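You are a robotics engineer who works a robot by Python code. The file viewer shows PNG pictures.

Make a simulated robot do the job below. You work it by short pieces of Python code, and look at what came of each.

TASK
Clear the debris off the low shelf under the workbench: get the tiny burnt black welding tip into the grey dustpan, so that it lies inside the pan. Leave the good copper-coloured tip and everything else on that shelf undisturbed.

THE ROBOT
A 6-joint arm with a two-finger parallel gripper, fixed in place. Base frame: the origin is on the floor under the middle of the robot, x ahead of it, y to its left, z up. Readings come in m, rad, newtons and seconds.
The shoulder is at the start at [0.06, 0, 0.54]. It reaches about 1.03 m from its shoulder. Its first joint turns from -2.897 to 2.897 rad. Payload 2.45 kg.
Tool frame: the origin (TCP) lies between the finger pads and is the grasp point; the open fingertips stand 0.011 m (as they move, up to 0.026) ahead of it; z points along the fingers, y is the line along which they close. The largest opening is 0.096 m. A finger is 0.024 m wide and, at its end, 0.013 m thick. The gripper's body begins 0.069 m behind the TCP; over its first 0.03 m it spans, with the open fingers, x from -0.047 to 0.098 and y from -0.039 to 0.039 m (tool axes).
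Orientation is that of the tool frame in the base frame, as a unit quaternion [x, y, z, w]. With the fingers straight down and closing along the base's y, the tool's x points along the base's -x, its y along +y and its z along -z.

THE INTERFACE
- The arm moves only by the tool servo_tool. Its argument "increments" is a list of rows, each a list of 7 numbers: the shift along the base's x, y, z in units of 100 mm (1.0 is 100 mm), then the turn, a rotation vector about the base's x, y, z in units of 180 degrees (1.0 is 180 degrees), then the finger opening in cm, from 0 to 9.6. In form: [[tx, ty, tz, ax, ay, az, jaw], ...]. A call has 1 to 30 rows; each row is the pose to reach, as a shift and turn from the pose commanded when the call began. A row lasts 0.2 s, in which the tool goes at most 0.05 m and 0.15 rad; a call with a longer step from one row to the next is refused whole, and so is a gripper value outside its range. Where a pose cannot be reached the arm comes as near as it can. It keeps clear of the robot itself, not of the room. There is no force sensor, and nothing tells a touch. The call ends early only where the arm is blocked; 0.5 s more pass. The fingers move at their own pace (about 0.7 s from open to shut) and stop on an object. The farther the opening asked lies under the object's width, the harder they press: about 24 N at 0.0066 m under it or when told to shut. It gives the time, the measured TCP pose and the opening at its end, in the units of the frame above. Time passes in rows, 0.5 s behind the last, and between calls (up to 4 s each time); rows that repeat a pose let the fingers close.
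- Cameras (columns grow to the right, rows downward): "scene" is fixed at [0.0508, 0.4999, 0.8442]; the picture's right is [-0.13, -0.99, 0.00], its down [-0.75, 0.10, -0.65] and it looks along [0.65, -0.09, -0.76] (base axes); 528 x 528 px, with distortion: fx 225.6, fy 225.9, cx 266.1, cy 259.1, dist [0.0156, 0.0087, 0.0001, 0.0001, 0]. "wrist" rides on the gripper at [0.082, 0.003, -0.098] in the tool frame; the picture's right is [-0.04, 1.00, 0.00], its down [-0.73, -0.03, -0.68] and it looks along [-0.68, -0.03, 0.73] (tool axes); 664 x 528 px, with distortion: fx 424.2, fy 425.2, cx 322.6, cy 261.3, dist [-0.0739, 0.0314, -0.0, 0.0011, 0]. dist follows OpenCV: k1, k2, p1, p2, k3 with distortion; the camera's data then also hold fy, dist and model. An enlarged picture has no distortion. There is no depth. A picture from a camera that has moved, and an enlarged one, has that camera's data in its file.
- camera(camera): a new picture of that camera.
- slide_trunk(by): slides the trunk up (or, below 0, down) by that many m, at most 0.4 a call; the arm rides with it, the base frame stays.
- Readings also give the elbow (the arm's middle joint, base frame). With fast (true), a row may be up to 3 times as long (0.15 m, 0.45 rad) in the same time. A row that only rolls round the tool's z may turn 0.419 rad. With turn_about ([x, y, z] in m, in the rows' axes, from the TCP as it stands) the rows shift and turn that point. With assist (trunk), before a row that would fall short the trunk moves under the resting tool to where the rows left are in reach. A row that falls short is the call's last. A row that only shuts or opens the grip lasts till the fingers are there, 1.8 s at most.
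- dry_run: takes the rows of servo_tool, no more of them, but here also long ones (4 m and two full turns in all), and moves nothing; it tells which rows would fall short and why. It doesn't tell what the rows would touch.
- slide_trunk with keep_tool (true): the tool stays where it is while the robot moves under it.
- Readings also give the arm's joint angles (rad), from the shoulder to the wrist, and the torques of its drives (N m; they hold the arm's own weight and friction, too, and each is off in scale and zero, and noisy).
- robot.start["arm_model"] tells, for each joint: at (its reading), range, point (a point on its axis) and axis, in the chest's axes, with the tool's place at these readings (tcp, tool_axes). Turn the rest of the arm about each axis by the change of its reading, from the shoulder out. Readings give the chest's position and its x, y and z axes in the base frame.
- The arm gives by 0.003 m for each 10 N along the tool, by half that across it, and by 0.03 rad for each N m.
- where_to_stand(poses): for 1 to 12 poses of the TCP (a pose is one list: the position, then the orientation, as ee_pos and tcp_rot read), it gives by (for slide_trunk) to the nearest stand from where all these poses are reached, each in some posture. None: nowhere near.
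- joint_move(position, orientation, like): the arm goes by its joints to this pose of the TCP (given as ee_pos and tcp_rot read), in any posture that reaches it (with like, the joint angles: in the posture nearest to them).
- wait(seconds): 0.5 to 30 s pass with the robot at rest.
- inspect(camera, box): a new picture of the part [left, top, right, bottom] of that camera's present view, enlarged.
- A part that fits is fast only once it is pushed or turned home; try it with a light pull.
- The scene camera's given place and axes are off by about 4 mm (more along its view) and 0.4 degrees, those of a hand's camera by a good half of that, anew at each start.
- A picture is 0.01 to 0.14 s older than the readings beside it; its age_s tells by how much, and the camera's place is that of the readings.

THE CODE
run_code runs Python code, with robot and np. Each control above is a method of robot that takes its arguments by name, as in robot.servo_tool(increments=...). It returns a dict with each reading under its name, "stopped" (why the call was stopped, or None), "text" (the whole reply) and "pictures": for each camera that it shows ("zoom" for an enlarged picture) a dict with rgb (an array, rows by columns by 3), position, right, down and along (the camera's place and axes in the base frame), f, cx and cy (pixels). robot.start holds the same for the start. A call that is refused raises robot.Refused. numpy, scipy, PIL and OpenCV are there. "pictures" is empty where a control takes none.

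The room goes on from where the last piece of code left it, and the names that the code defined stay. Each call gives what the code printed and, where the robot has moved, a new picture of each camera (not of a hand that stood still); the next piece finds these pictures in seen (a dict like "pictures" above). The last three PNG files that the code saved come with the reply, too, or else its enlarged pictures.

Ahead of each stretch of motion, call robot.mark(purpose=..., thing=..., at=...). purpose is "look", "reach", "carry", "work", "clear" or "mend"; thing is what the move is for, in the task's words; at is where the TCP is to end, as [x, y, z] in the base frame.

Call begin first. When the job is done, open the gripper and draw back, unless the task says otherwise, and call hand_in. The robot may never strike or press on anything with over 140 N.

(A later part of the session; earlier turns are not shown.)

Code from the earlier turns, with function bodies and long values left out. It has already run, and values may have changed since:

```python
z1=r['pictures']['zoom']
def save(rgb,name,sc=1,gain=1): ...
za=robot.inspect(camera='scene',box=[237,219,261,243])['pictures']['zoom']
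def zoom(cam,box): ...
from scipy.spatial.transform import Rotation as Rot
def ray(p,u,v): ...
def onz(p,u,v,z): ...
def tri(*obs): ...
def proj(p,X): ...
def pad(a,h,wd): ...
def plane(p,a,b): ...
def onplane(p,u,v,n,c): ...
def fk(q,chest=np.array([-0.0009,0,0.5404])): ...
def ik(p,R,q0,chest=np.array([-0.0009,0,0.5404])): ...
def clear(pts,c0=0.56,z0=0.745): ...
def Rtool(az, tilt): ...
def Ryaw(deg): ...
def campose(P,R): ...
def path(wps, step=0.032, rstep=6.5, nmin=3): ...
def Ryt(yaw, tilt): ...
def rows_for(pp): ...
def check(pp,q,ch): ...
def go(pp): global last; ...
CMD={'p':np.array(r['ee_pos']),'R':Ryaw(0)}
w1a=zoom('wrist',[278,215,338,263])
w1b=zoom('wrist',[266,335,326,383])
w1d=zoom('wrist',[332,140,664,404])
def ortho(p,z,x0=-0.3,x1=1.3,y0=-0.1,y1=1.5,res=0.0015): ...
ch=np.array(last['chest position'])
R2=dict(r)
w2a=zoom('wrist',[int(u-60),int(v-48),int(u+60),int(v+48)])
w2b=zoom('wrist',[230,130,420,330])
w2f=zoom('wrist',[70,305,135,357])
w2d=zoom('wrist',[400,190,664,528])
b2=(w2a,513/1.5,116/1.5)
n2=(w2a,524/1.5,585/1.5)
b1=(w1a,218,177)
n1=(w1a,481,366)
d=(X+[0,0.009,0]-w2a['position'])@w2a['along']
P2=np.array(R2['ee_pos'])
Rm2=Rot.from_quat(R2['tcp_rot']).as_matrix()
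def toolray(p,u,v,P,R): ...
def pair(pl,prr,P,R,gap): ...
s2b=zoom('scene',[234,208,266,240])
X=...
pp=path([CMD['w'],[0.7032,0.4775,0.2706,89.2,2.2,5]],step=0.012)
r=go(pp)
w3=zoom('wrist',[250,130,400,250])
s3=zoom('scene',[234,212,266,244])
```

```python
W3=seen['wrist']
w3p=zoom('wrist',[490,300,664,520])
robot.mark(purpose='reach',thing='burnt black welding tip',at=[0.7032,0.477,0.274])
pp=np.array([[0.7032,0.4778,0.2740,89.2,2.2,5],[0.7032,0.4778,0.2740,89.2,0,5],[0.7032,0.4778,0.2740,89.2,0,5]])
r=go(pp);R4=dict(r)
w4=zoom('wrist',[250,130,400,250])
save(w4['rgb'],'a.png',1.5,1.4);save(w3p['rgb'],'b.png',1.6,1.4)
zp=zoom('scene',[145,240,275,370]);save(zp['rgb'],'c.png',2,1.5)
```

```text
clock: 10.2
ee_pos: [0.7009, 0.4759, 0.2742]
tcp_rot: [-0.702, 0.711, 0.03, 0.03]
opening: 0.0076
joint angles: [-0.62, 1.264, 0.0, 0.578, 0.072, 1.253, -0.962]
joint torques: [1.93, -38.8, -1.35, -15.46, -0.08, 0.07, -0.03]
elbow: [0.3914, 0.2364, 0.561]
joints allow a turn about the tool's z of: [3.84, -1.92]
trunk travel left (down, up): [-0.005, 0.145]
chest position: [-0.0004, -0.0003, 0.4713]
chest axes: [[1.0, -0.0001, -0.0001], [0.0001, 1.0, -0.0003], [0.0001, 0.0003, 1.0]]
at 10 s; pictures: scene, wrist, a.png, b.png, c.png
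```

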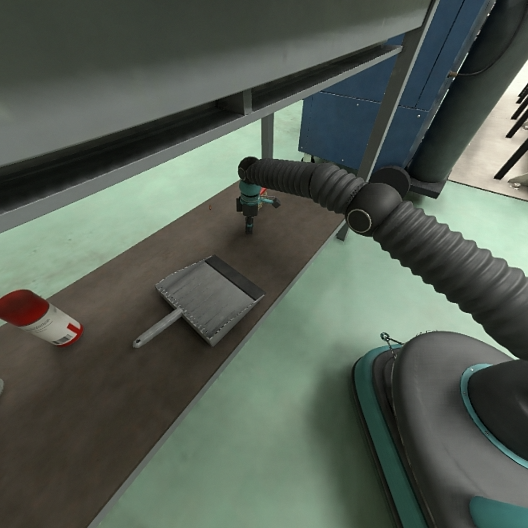

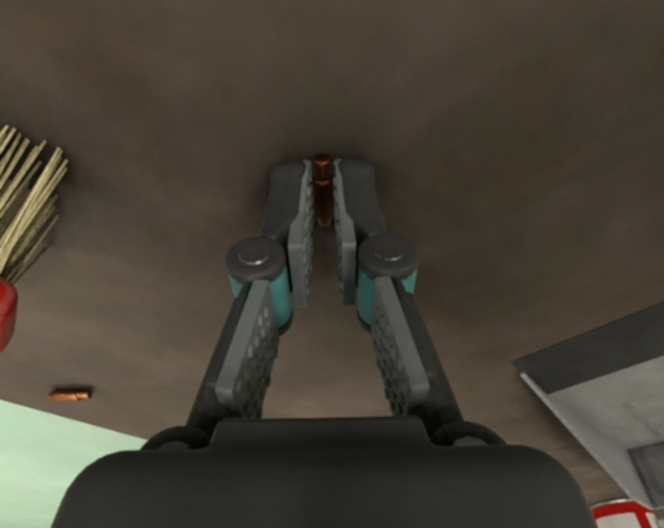

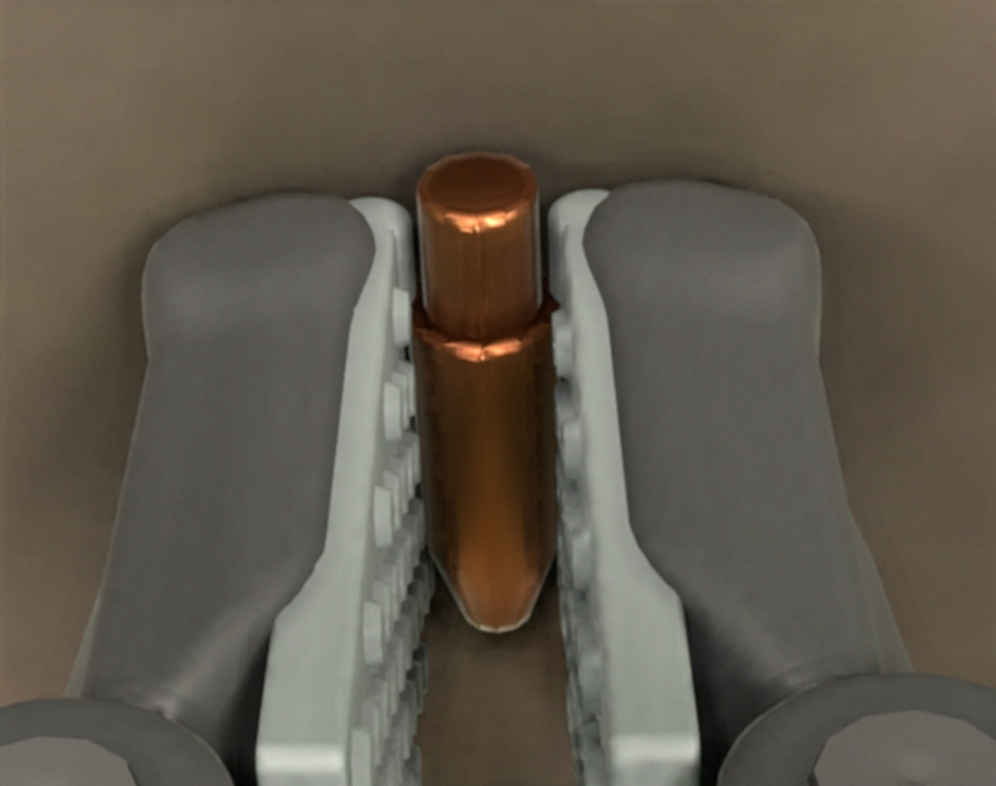

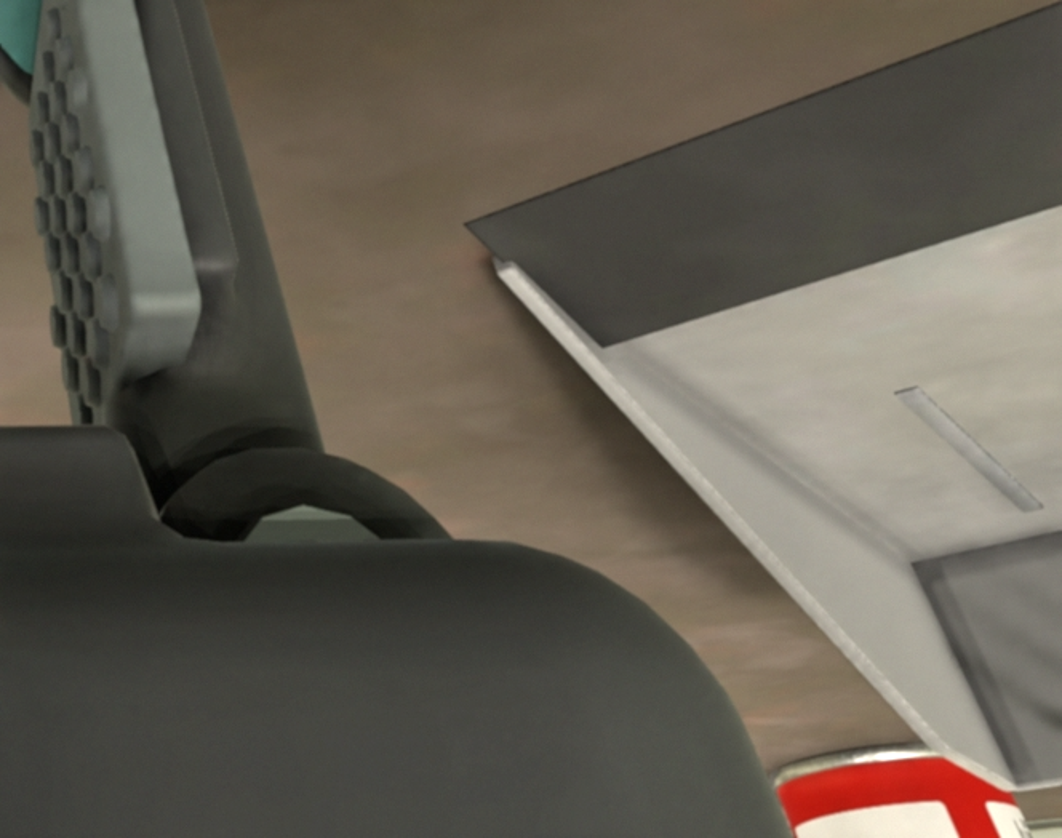

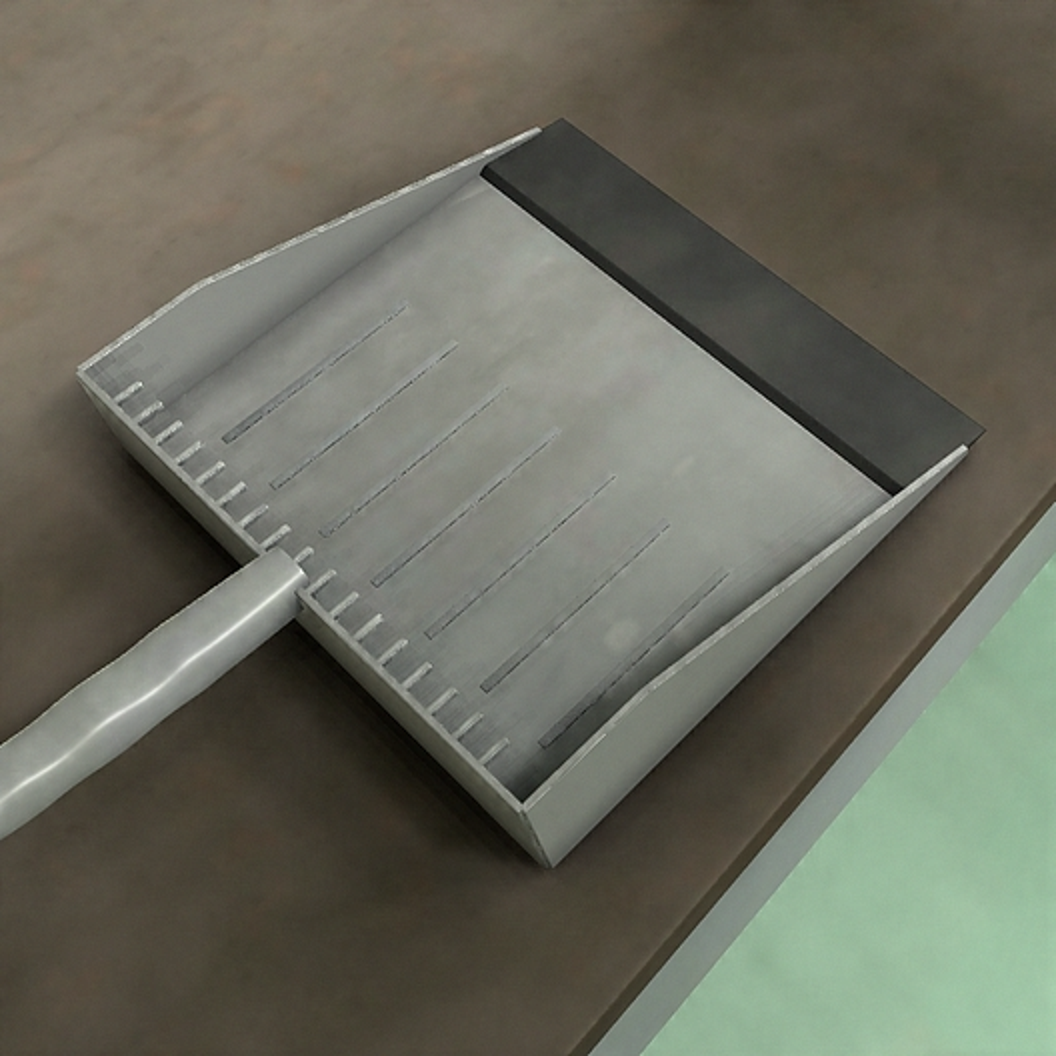

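```python
print('lip',tri((w2d,691/1.8,300/1.8),(w3p,465/1.6,224/1.6)))
print('lip top',tri((w2d,781/1.8,387/1.8),(w3p,603/1.6,348/1.6)))
print('rib1 front',tri((w2d,984/1.8,426/1.8),(w3p,906/1.6,389/1.6)))
print('rib1 back',tri((w2d,1076/1.8,521/1.8),(w3p,1032/1.6,510/1.6)))
print('back corner',tri((w2d,1003/1.8,567/1.8),(w3p,912/1.6,563/1.6)))
print('back top',tri((w2d,1058/1.8,704/1.8),(w3p,1012/1.6,790/1.6)))
for nm,uv,z in (('lipfar',(562,118),.2465),('lipnear',(986,431),.2465),('rib1 front',(405,304),.249),('rib1 back',(226,440),.249),('rib4 front',(557,430),.249),('rib4 back',(375,584),.249),('back near',(551,866),.246)):
    print(nm,onz(zp,uv[0]/2,uv[1]/2,z))
print('tip by scene',onz(za,265,262,0.2505))
```

```text
lip (array([0.6045, 0.599 , 0.2497]), [0.00020273397338149197, 0.00020273397338147248])
lip top (array([0.5769, 0.6279, 0.2566]), [0.0001527040732115668, 0.00015270407321139564])
rib1 front (array([0.5097, 0.6623, 0.2502]), [0.00040368500857580075, 0.000403685008576068])
rib1 back (array([0.4569, 0.7209, 0.2517]), [0.0004599793637586376, 0.00045997936375877495])
back corner (array([0.4601, 0.7611, 0.2491]), [0.0003636891122594085, 0.0003636891122594419])
back top (array([0.4624, 0.7608, 0.2935]), [6.78531933170443e-05, 6.785319331692307e-05])
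lipfar [0.6077 0.6102 0.2465]
lipnear [0.4246 0.4483 0.2465]
rib1 front [0.5128 0.6705 0.249 ]
rib1 back [0.4574 0.7329 0.249 ]
rib4 front [0.4452 0.6093 0.249 ]
rib4 back [0.389  0.6725 0.249 ]
back near [0.2813 0.6091 0.246 ]
tip by scene [0.7106 0.478  0.2505]
at 10 s; pictures: none, as the robot has not moved
```

```python
pp=path([CMD['w'],[0.695,0.481,0.305,90,0,5],[0.63,0.517,0.328,100,0,5],[0.50,0.592,0.325,122,0,5],[0.449,0.622,0.302,130,0,5],[0.443,0.627,0.2785,131.5,0,5]],step=0.026)
check(pp,np.array(last['joint angles']),ch)
d=robot.dry_run(increments=rows_for(pp));print(d['text'])
if 'every row is in reach' in d['text']:
    robot.mark(purpose='carry',thing='burnt black welding tip',at=[0.443,0.627,0.2785])
    r=go(pp);R5=dict(r)
    w5=zoom('wrist',[250,130,400,250]);save(w5['rgb'],'a.png',1.5,1.2)
    s5=zoom('scene',[170,250,250,330]);save(s5['rgb'],'b.png',1.6,1.4)
```

```text
[ 0.701  0.478  0.288 89.343  0.     5.   ] [-0.62  1.25  0.    0.57  0.07  1.27 -0.96] 0.0 0.195
[ 0.697  0.48   0.302 89.81   0.     5.   ] [-0.63  1.22  0.    0.6   0.07  1.28 -0.96] 0.0 0.183
[ 0.689  0.484  0.311 90.83   0.     5.   ] [-0.64  1.19  0.    0.64  0.07  1.27 -0.97] 0.0 0.172
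[ 0.673  0.493  0.319 93.214  0.     5.   ] [-0.66  1.15  0.    0.7   0.08  1.24 -0.99] 0.0 0.158
[ 0.651  0.505  0.326 96.614  0.     5.   ] [-0.69  1.1   0.    0.77  0.08  1.22 -1.03] 0.0 0.145
[  0.629   0.518   0.328 100.17    0.      5.   ] [-0.72  1.07  0.    0.84  0.08  1.19 -1.06] 0.0 0.136
[  0.608   0.53    0.328 103.669   0.      5.   ] [-0.75  1.04  0.    0.89  0.08  1.17 -1.09] 0.0 0.13
[  0.585   0.542   0.328 107.439   0.      5.   ] [-0.78  1.02  0.    0.93  0.09  1.15 -1.13] 0.0 0.126
[  0.563   0.555   0.327 111.327   0.      5.   ] [-0.81  1.    0.    0.97  0.09  1.13 -1.17] 0.0 0.123
[  0.541   0.568   0.327 115.168   0.      5.   ] [-0.84  0.99  0.    1.    0.09  1.12 -1.2 ] 0.0 0.121
[  0.519   0.581   0.326 118.801   0.      5.   ] [-0.88  0.98  0.    1.02  0.09  1.11 -1.24] 0.0 0.12
[  0.499   0.592   0.325 122.091   0.      5.   ] [-0.91  0.97  0.    1.03  0.09  1.11 -1.26] 0.0 0.12
[  0.479   0.604   0.321 125.212   0.      5.   ] [-0.94  0.97  0.    1.05  0.09  1.09 -1.29] 0.0 0.122
[  0.461   0.614   0.313 127.926   0.      5.   ] [-0.97  0.98  0.    1.06  0.09  1.08 -1.31] 0.0 0.126
[  0.45    0.621   0.303 129.806   0.      5.   ] [-0.98  0.99  0.    1.06  0.1   1.07 -1.33] 0.0 0.131
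[  0.445   0.625   0.292 130.884   0.      5.   ] [-0.99  1.01  0.    1.06  0.1   1.05 -1.34] 0.0 0.138
[  0.443   0.627   0.278 131.5     0.      5.   ] [-1.    1.02  0.    1.06  0.1   1.03 -1.35] 0.0 0.145
every row is in reach
clock: 14.0
ee_pos: [0.4422, 0.6254, 0.2771]
tcp_rot: [0.911, -0.41, -0.039, -0.017]
opening: 0.0076
joint angles: [-0.998, 1.018, 0.0, 1.072, 0.094, 1.031, -1.347]
joint torques: [2.41, -36.76, -1.42, -13.93, -0.13, -0.05, -0.07]
elbow: [0.2608, 0.3129, 0.6533]
joints allow a turn about the tool's z of: [4.363, -1.571]
trunk travel left (down, up): [-0.005, 0.145]
chest position: [-0.0005, -0.0003, 0.4714]
chest axes: [[1.0, 0.0, -0.0001], [0.0, 1.0, -0.0004], [0.0001, 0.0004, 1.0]]
at 14 s; pictures: scene, wrist, a.png, b.png
```

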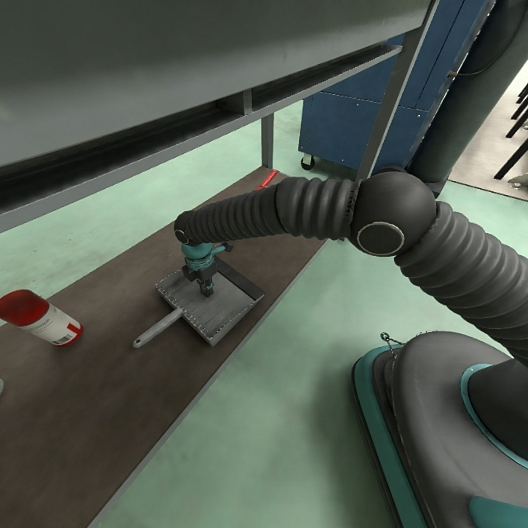

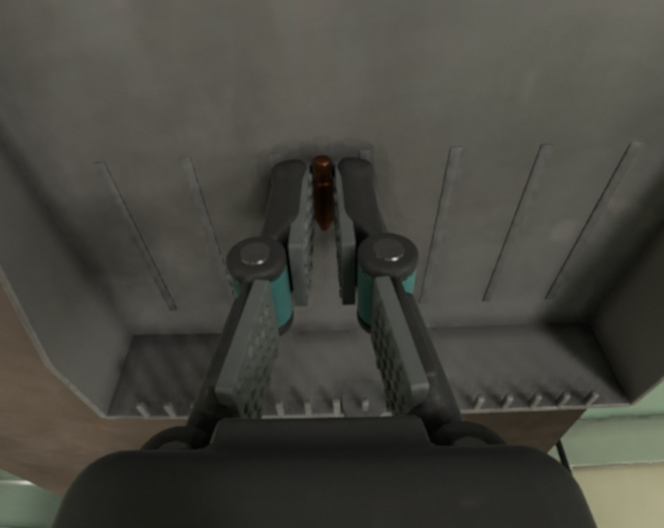

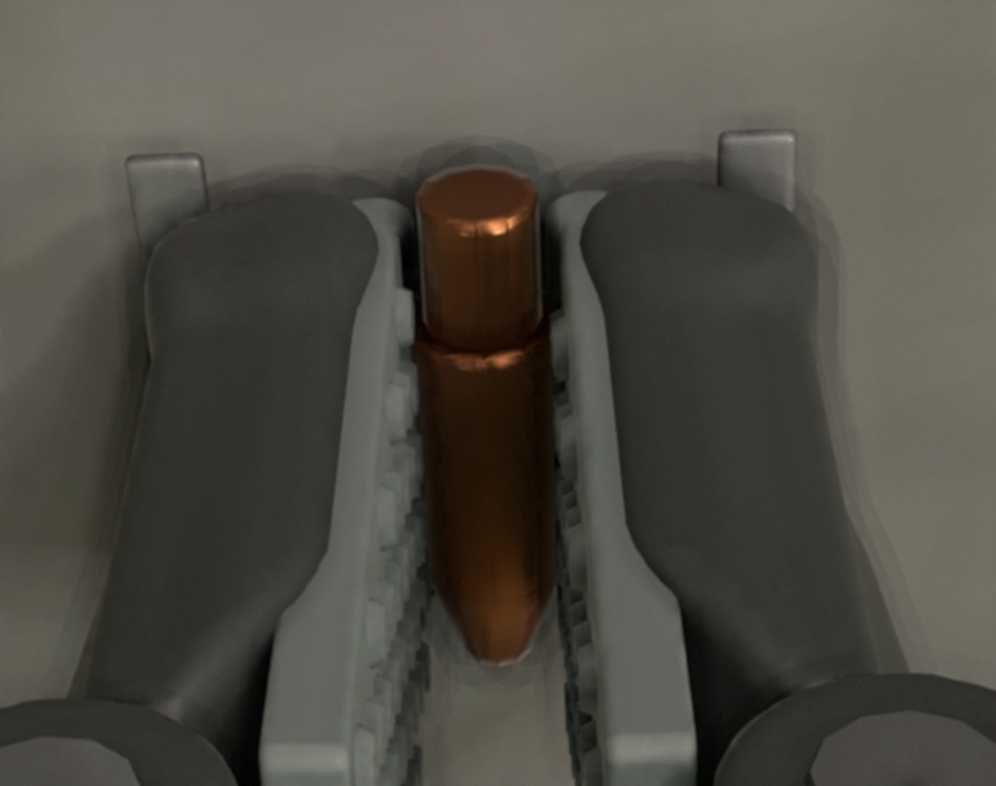

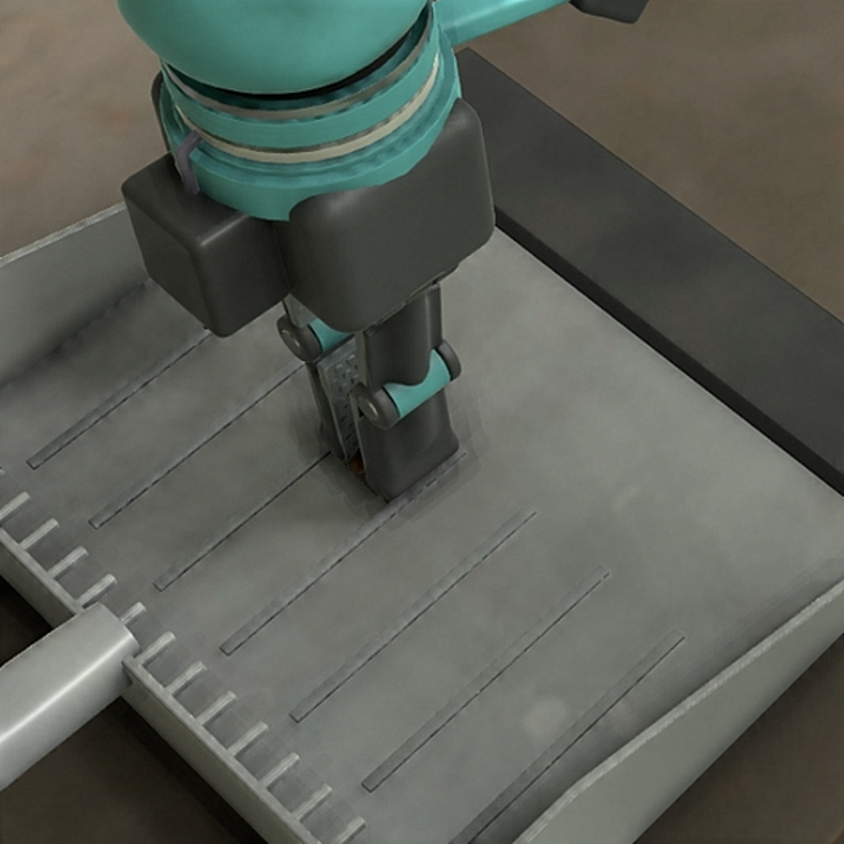

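```python
w0=CMD['w'].copy();w1=w0.copy();w1[4]=2.4
back=path([w1,[0.4435,0.625,0.305,131.5,2.4,5],[0.44,0.56,0.345,125,5,5],[0.42,0.35,0.375,100,9.6,5]],step=0.032)
pp=np.vstack([w1,w1,back])
check(pp,np.array(last['joint angles']),ch)
d=robot.dry_run(increments=rows_for(pp));print(d['text'])
if 'every row is in reach' in d['text']:
    robot.mark(purpose='clear',thing='burnt black welding tip',at=[0.42,0.35,0.375])
    r=go(pp)
    zp2=zoom('scene',[145,240,275,370]);save(zp2['rgb'],'a.png',1.6,1.4)
    z1b=zoom('scene',[180,150,380,350]);save(np.hstack([z1['rgb'],z1b['rgb']]),'b.png',1,1.4)
```

```text
[  0.443   0.627   0.278 131.5     2.4     5.   ] [-1.    1.02  0.    1.06  0.1   1.03 -1.35] 0.0 0.145
[  0.443   0.627   0.278 131.5     2.4     5.   ] [-1.    1.02  0.    1.06  0.1   1.03 -1.35] 0.0 0.145
[  0.443   0.626   0.295 131.5     2.4     5.   ] [-1.    1.    0.    1.06  0.1   1.06 -1.35] 0.0 0.137
[  0.443   0.623   0.311 131.379   2.456   5.   ] [-0.99  0.98  0.    1.07  0.1   1.07 -1.34] 0.0 0.127
[  0.443   0.607   0.326 129.854   3.142   5.   ] [-0.98  0.92  0.    1.14  0.1   1.06 -1.33] 0.0 0.114
[  0.441   0.579   0.339 127.002   4.318   5.   ] [-0.96  0.84  0.    1.26  0.1   1.01 -1.31] 0.0 0.102
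[  0.439   0.551   0.347 124.034   5.271   5.   ] [-0.94  0.77  0.    1.37  0.1   0.97 -1.28] 0.0 0.095
[  0.437   0.523   0.354 121.022   6.069   5.   ] [-0.92  0.71  0.    1.47  0.1   0.93 -1.25] 0.0 0.093
[  0.435   0.495   0.36  117.795   6.841   5.   ] [-0.89  0.65  0.    1.57  0.1   0.9  -1.23] 0.0 0.093
[  0.432   0.466   0.366 114.436   7.553   5.   ] [-0.87  0.59  0.    1.66  0.1   0.86 -1.2 ] 0.0 0.096
[  0.43    0.438   0.37  111.048   8.179   5.   ] [-0.84  0.53  0.    1.74  0.11  0.83 -1.17] 0.0 0.102
[  0.427   0.411   0.372 107.756   8.699   5.   ] [-0.81  0.49  0.    1.82  0.11  0.8  -1.14] 0.0 0.109
[  0.424   0.387   0.374 104.706   9.106   5.   ] [-0.78  0.45  0.    1.88  0.11  0.77 -1.12] 0.0 0.117
[  0.422   0.366   0.375 102.063   9.403   5.   ] [-0.76  0.41  0.    1.94  0.11  0.75 -1.1 ] 0.0 0.125
[  0.42    0.35    0.375 100.      9.6     5.   ] [-0.74  0.39  0.    1.98  0.11  0.73 -1.09] 0.0 0.132
every row is in reach
clock: 18.1
ee_pos: [0.4188, 0.3523, 0.3723]
tcp_rot: [0.765, -0.643, -0.033, -0.028]
opening: 0.0961
joint angles: [-0.744, 0.387, 0.0, 1.977, 0.11, 0.73, -1.079]
joint torques: [1.67, -22.23, -1.24, -12.98, -0.17, -0.06, 0.1]
elbow: [0.2035, 0.1319, 0.8398]
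joints allow a turn about the tool's z of: [4.014, -1.92]
trunk travel left (down, up): [-0.005, 0.145]
chest position: [-0.0005, -0.0004, 0.4713]
chest axes: [[1.0, 0.0, 0.0], [0.0, 1.0, -0.0002], [0.0, 0.0002, 1.0]]
at 18 s; pictures: scene, wrist, a.png, b.png
```

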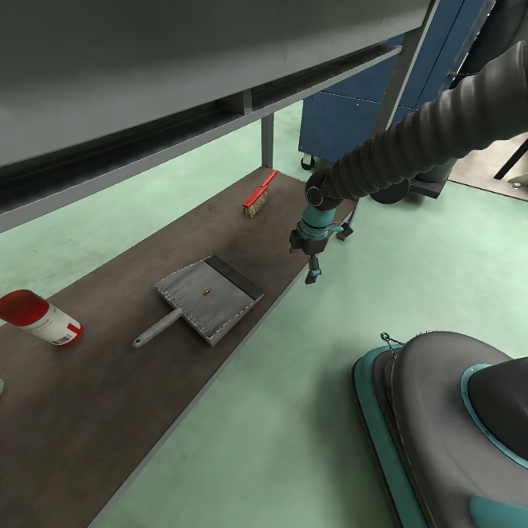

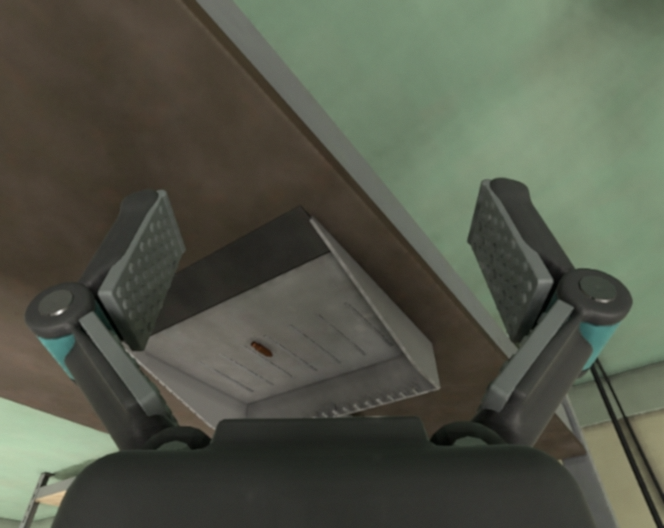

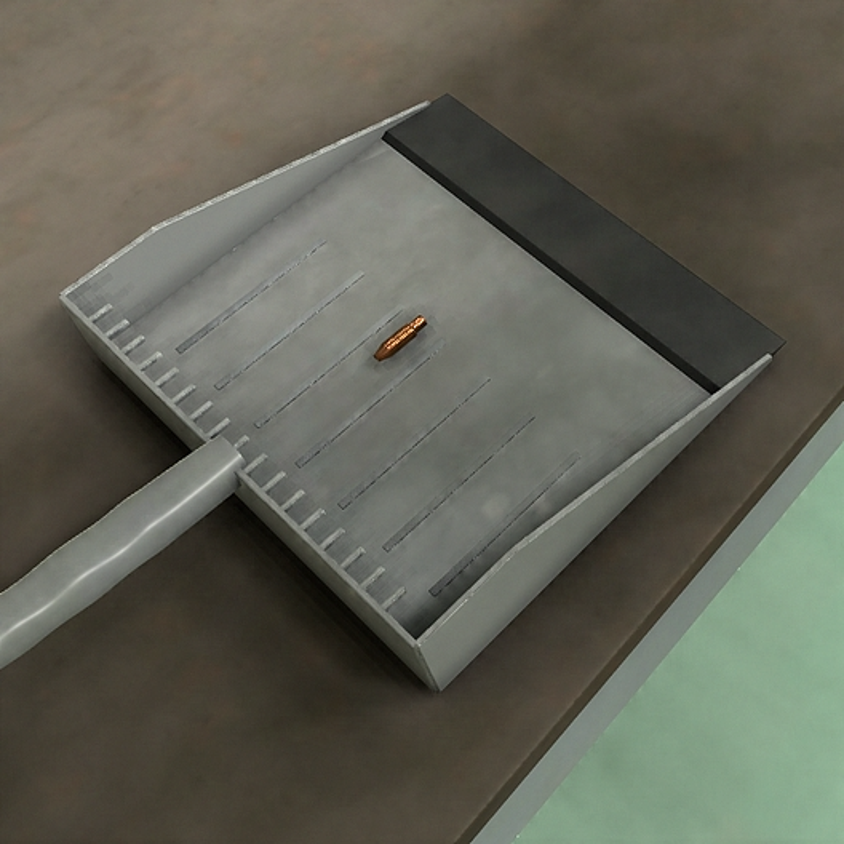

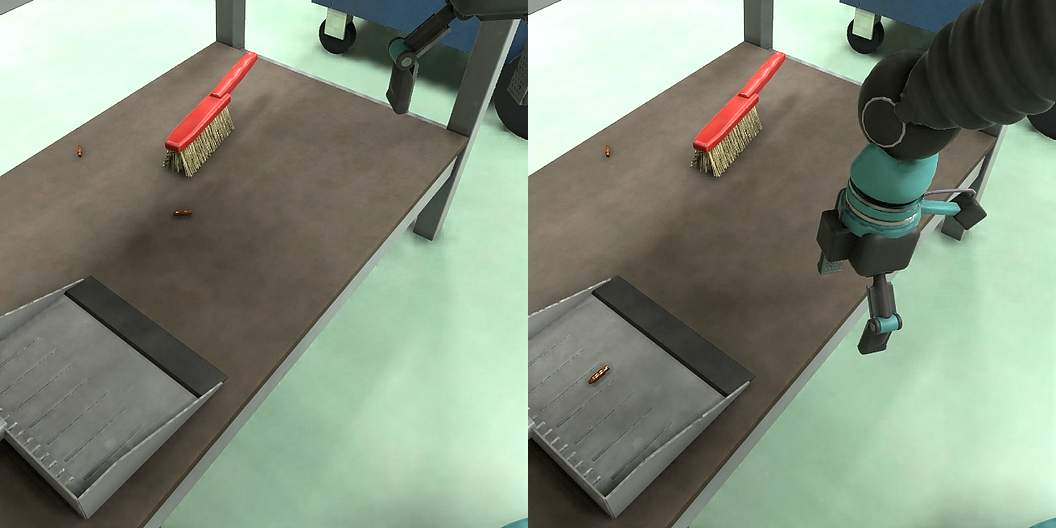

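```python
a=zoom('wrist',[400,330,620,500]);save(a['rgb'],'a.png',1.5,1.6)
b=zoom('wrist',[120,190,460,440]);save(b['rgb'],'b.png',1.5,1.5)
c=zoom('scene',[145,240,275,370]);print(np.abs(c['rgb'].astype(int)-zp2['rgb']).mean());save(np.hstack([zp['rgb'],c['rgb']]),'c.png',1,1.3)
```

```text
0.8454980677992041
at 18 s; pictures: a.png, b.png, c.png
```

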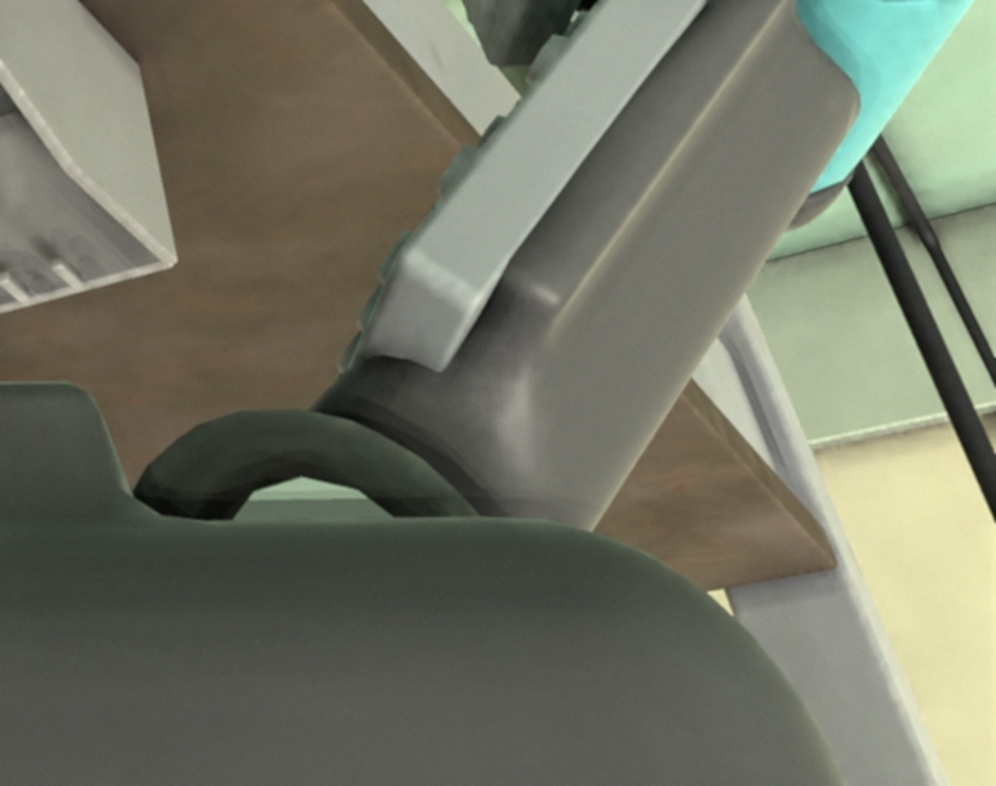

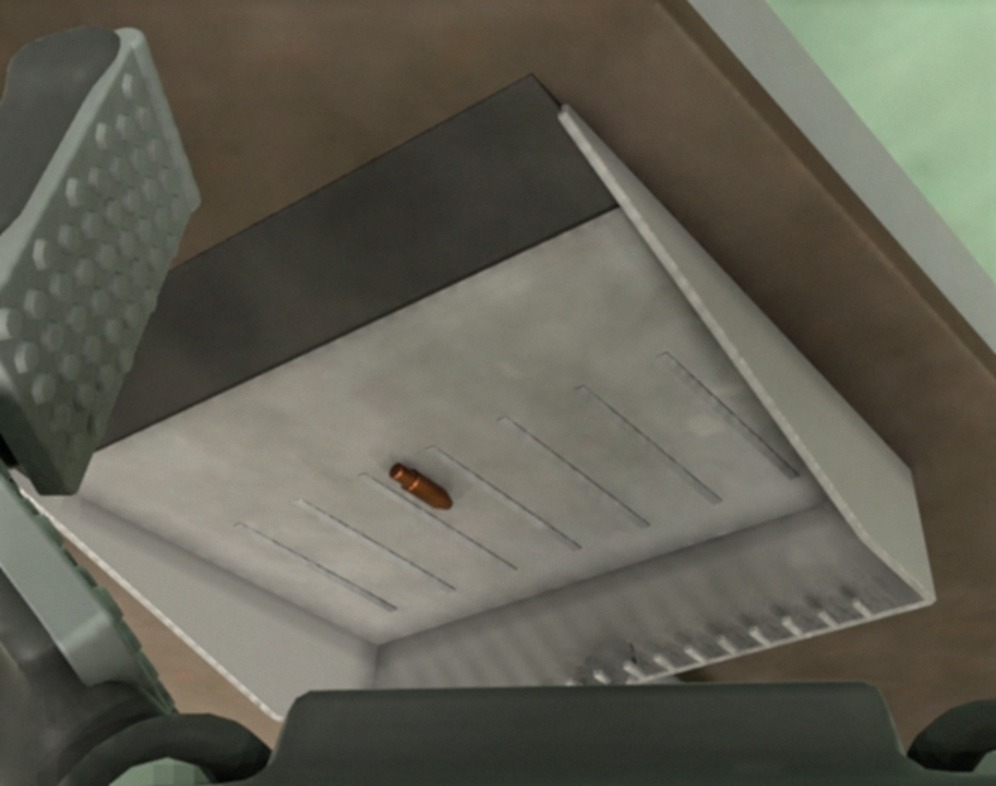

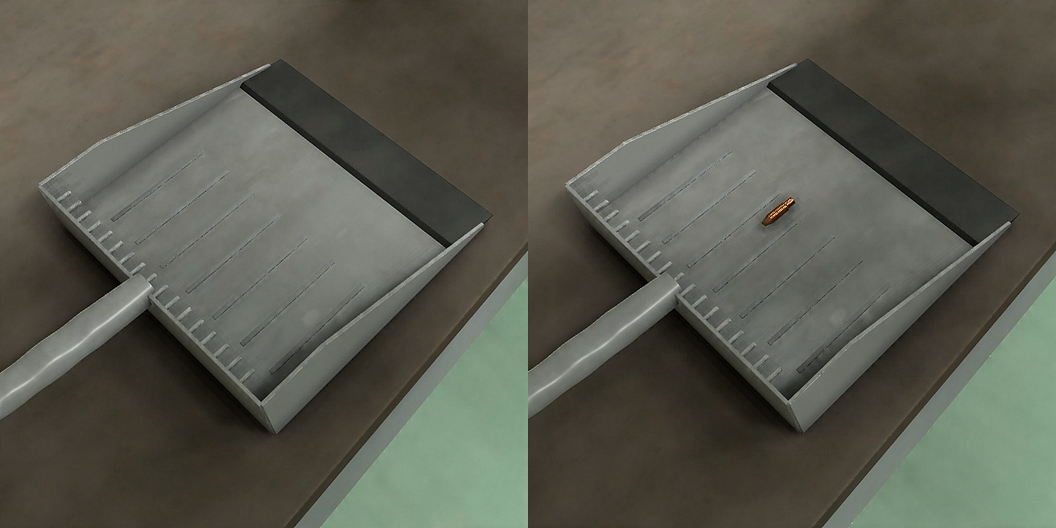

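Request:
hand_in()

```text
Handed in.
```

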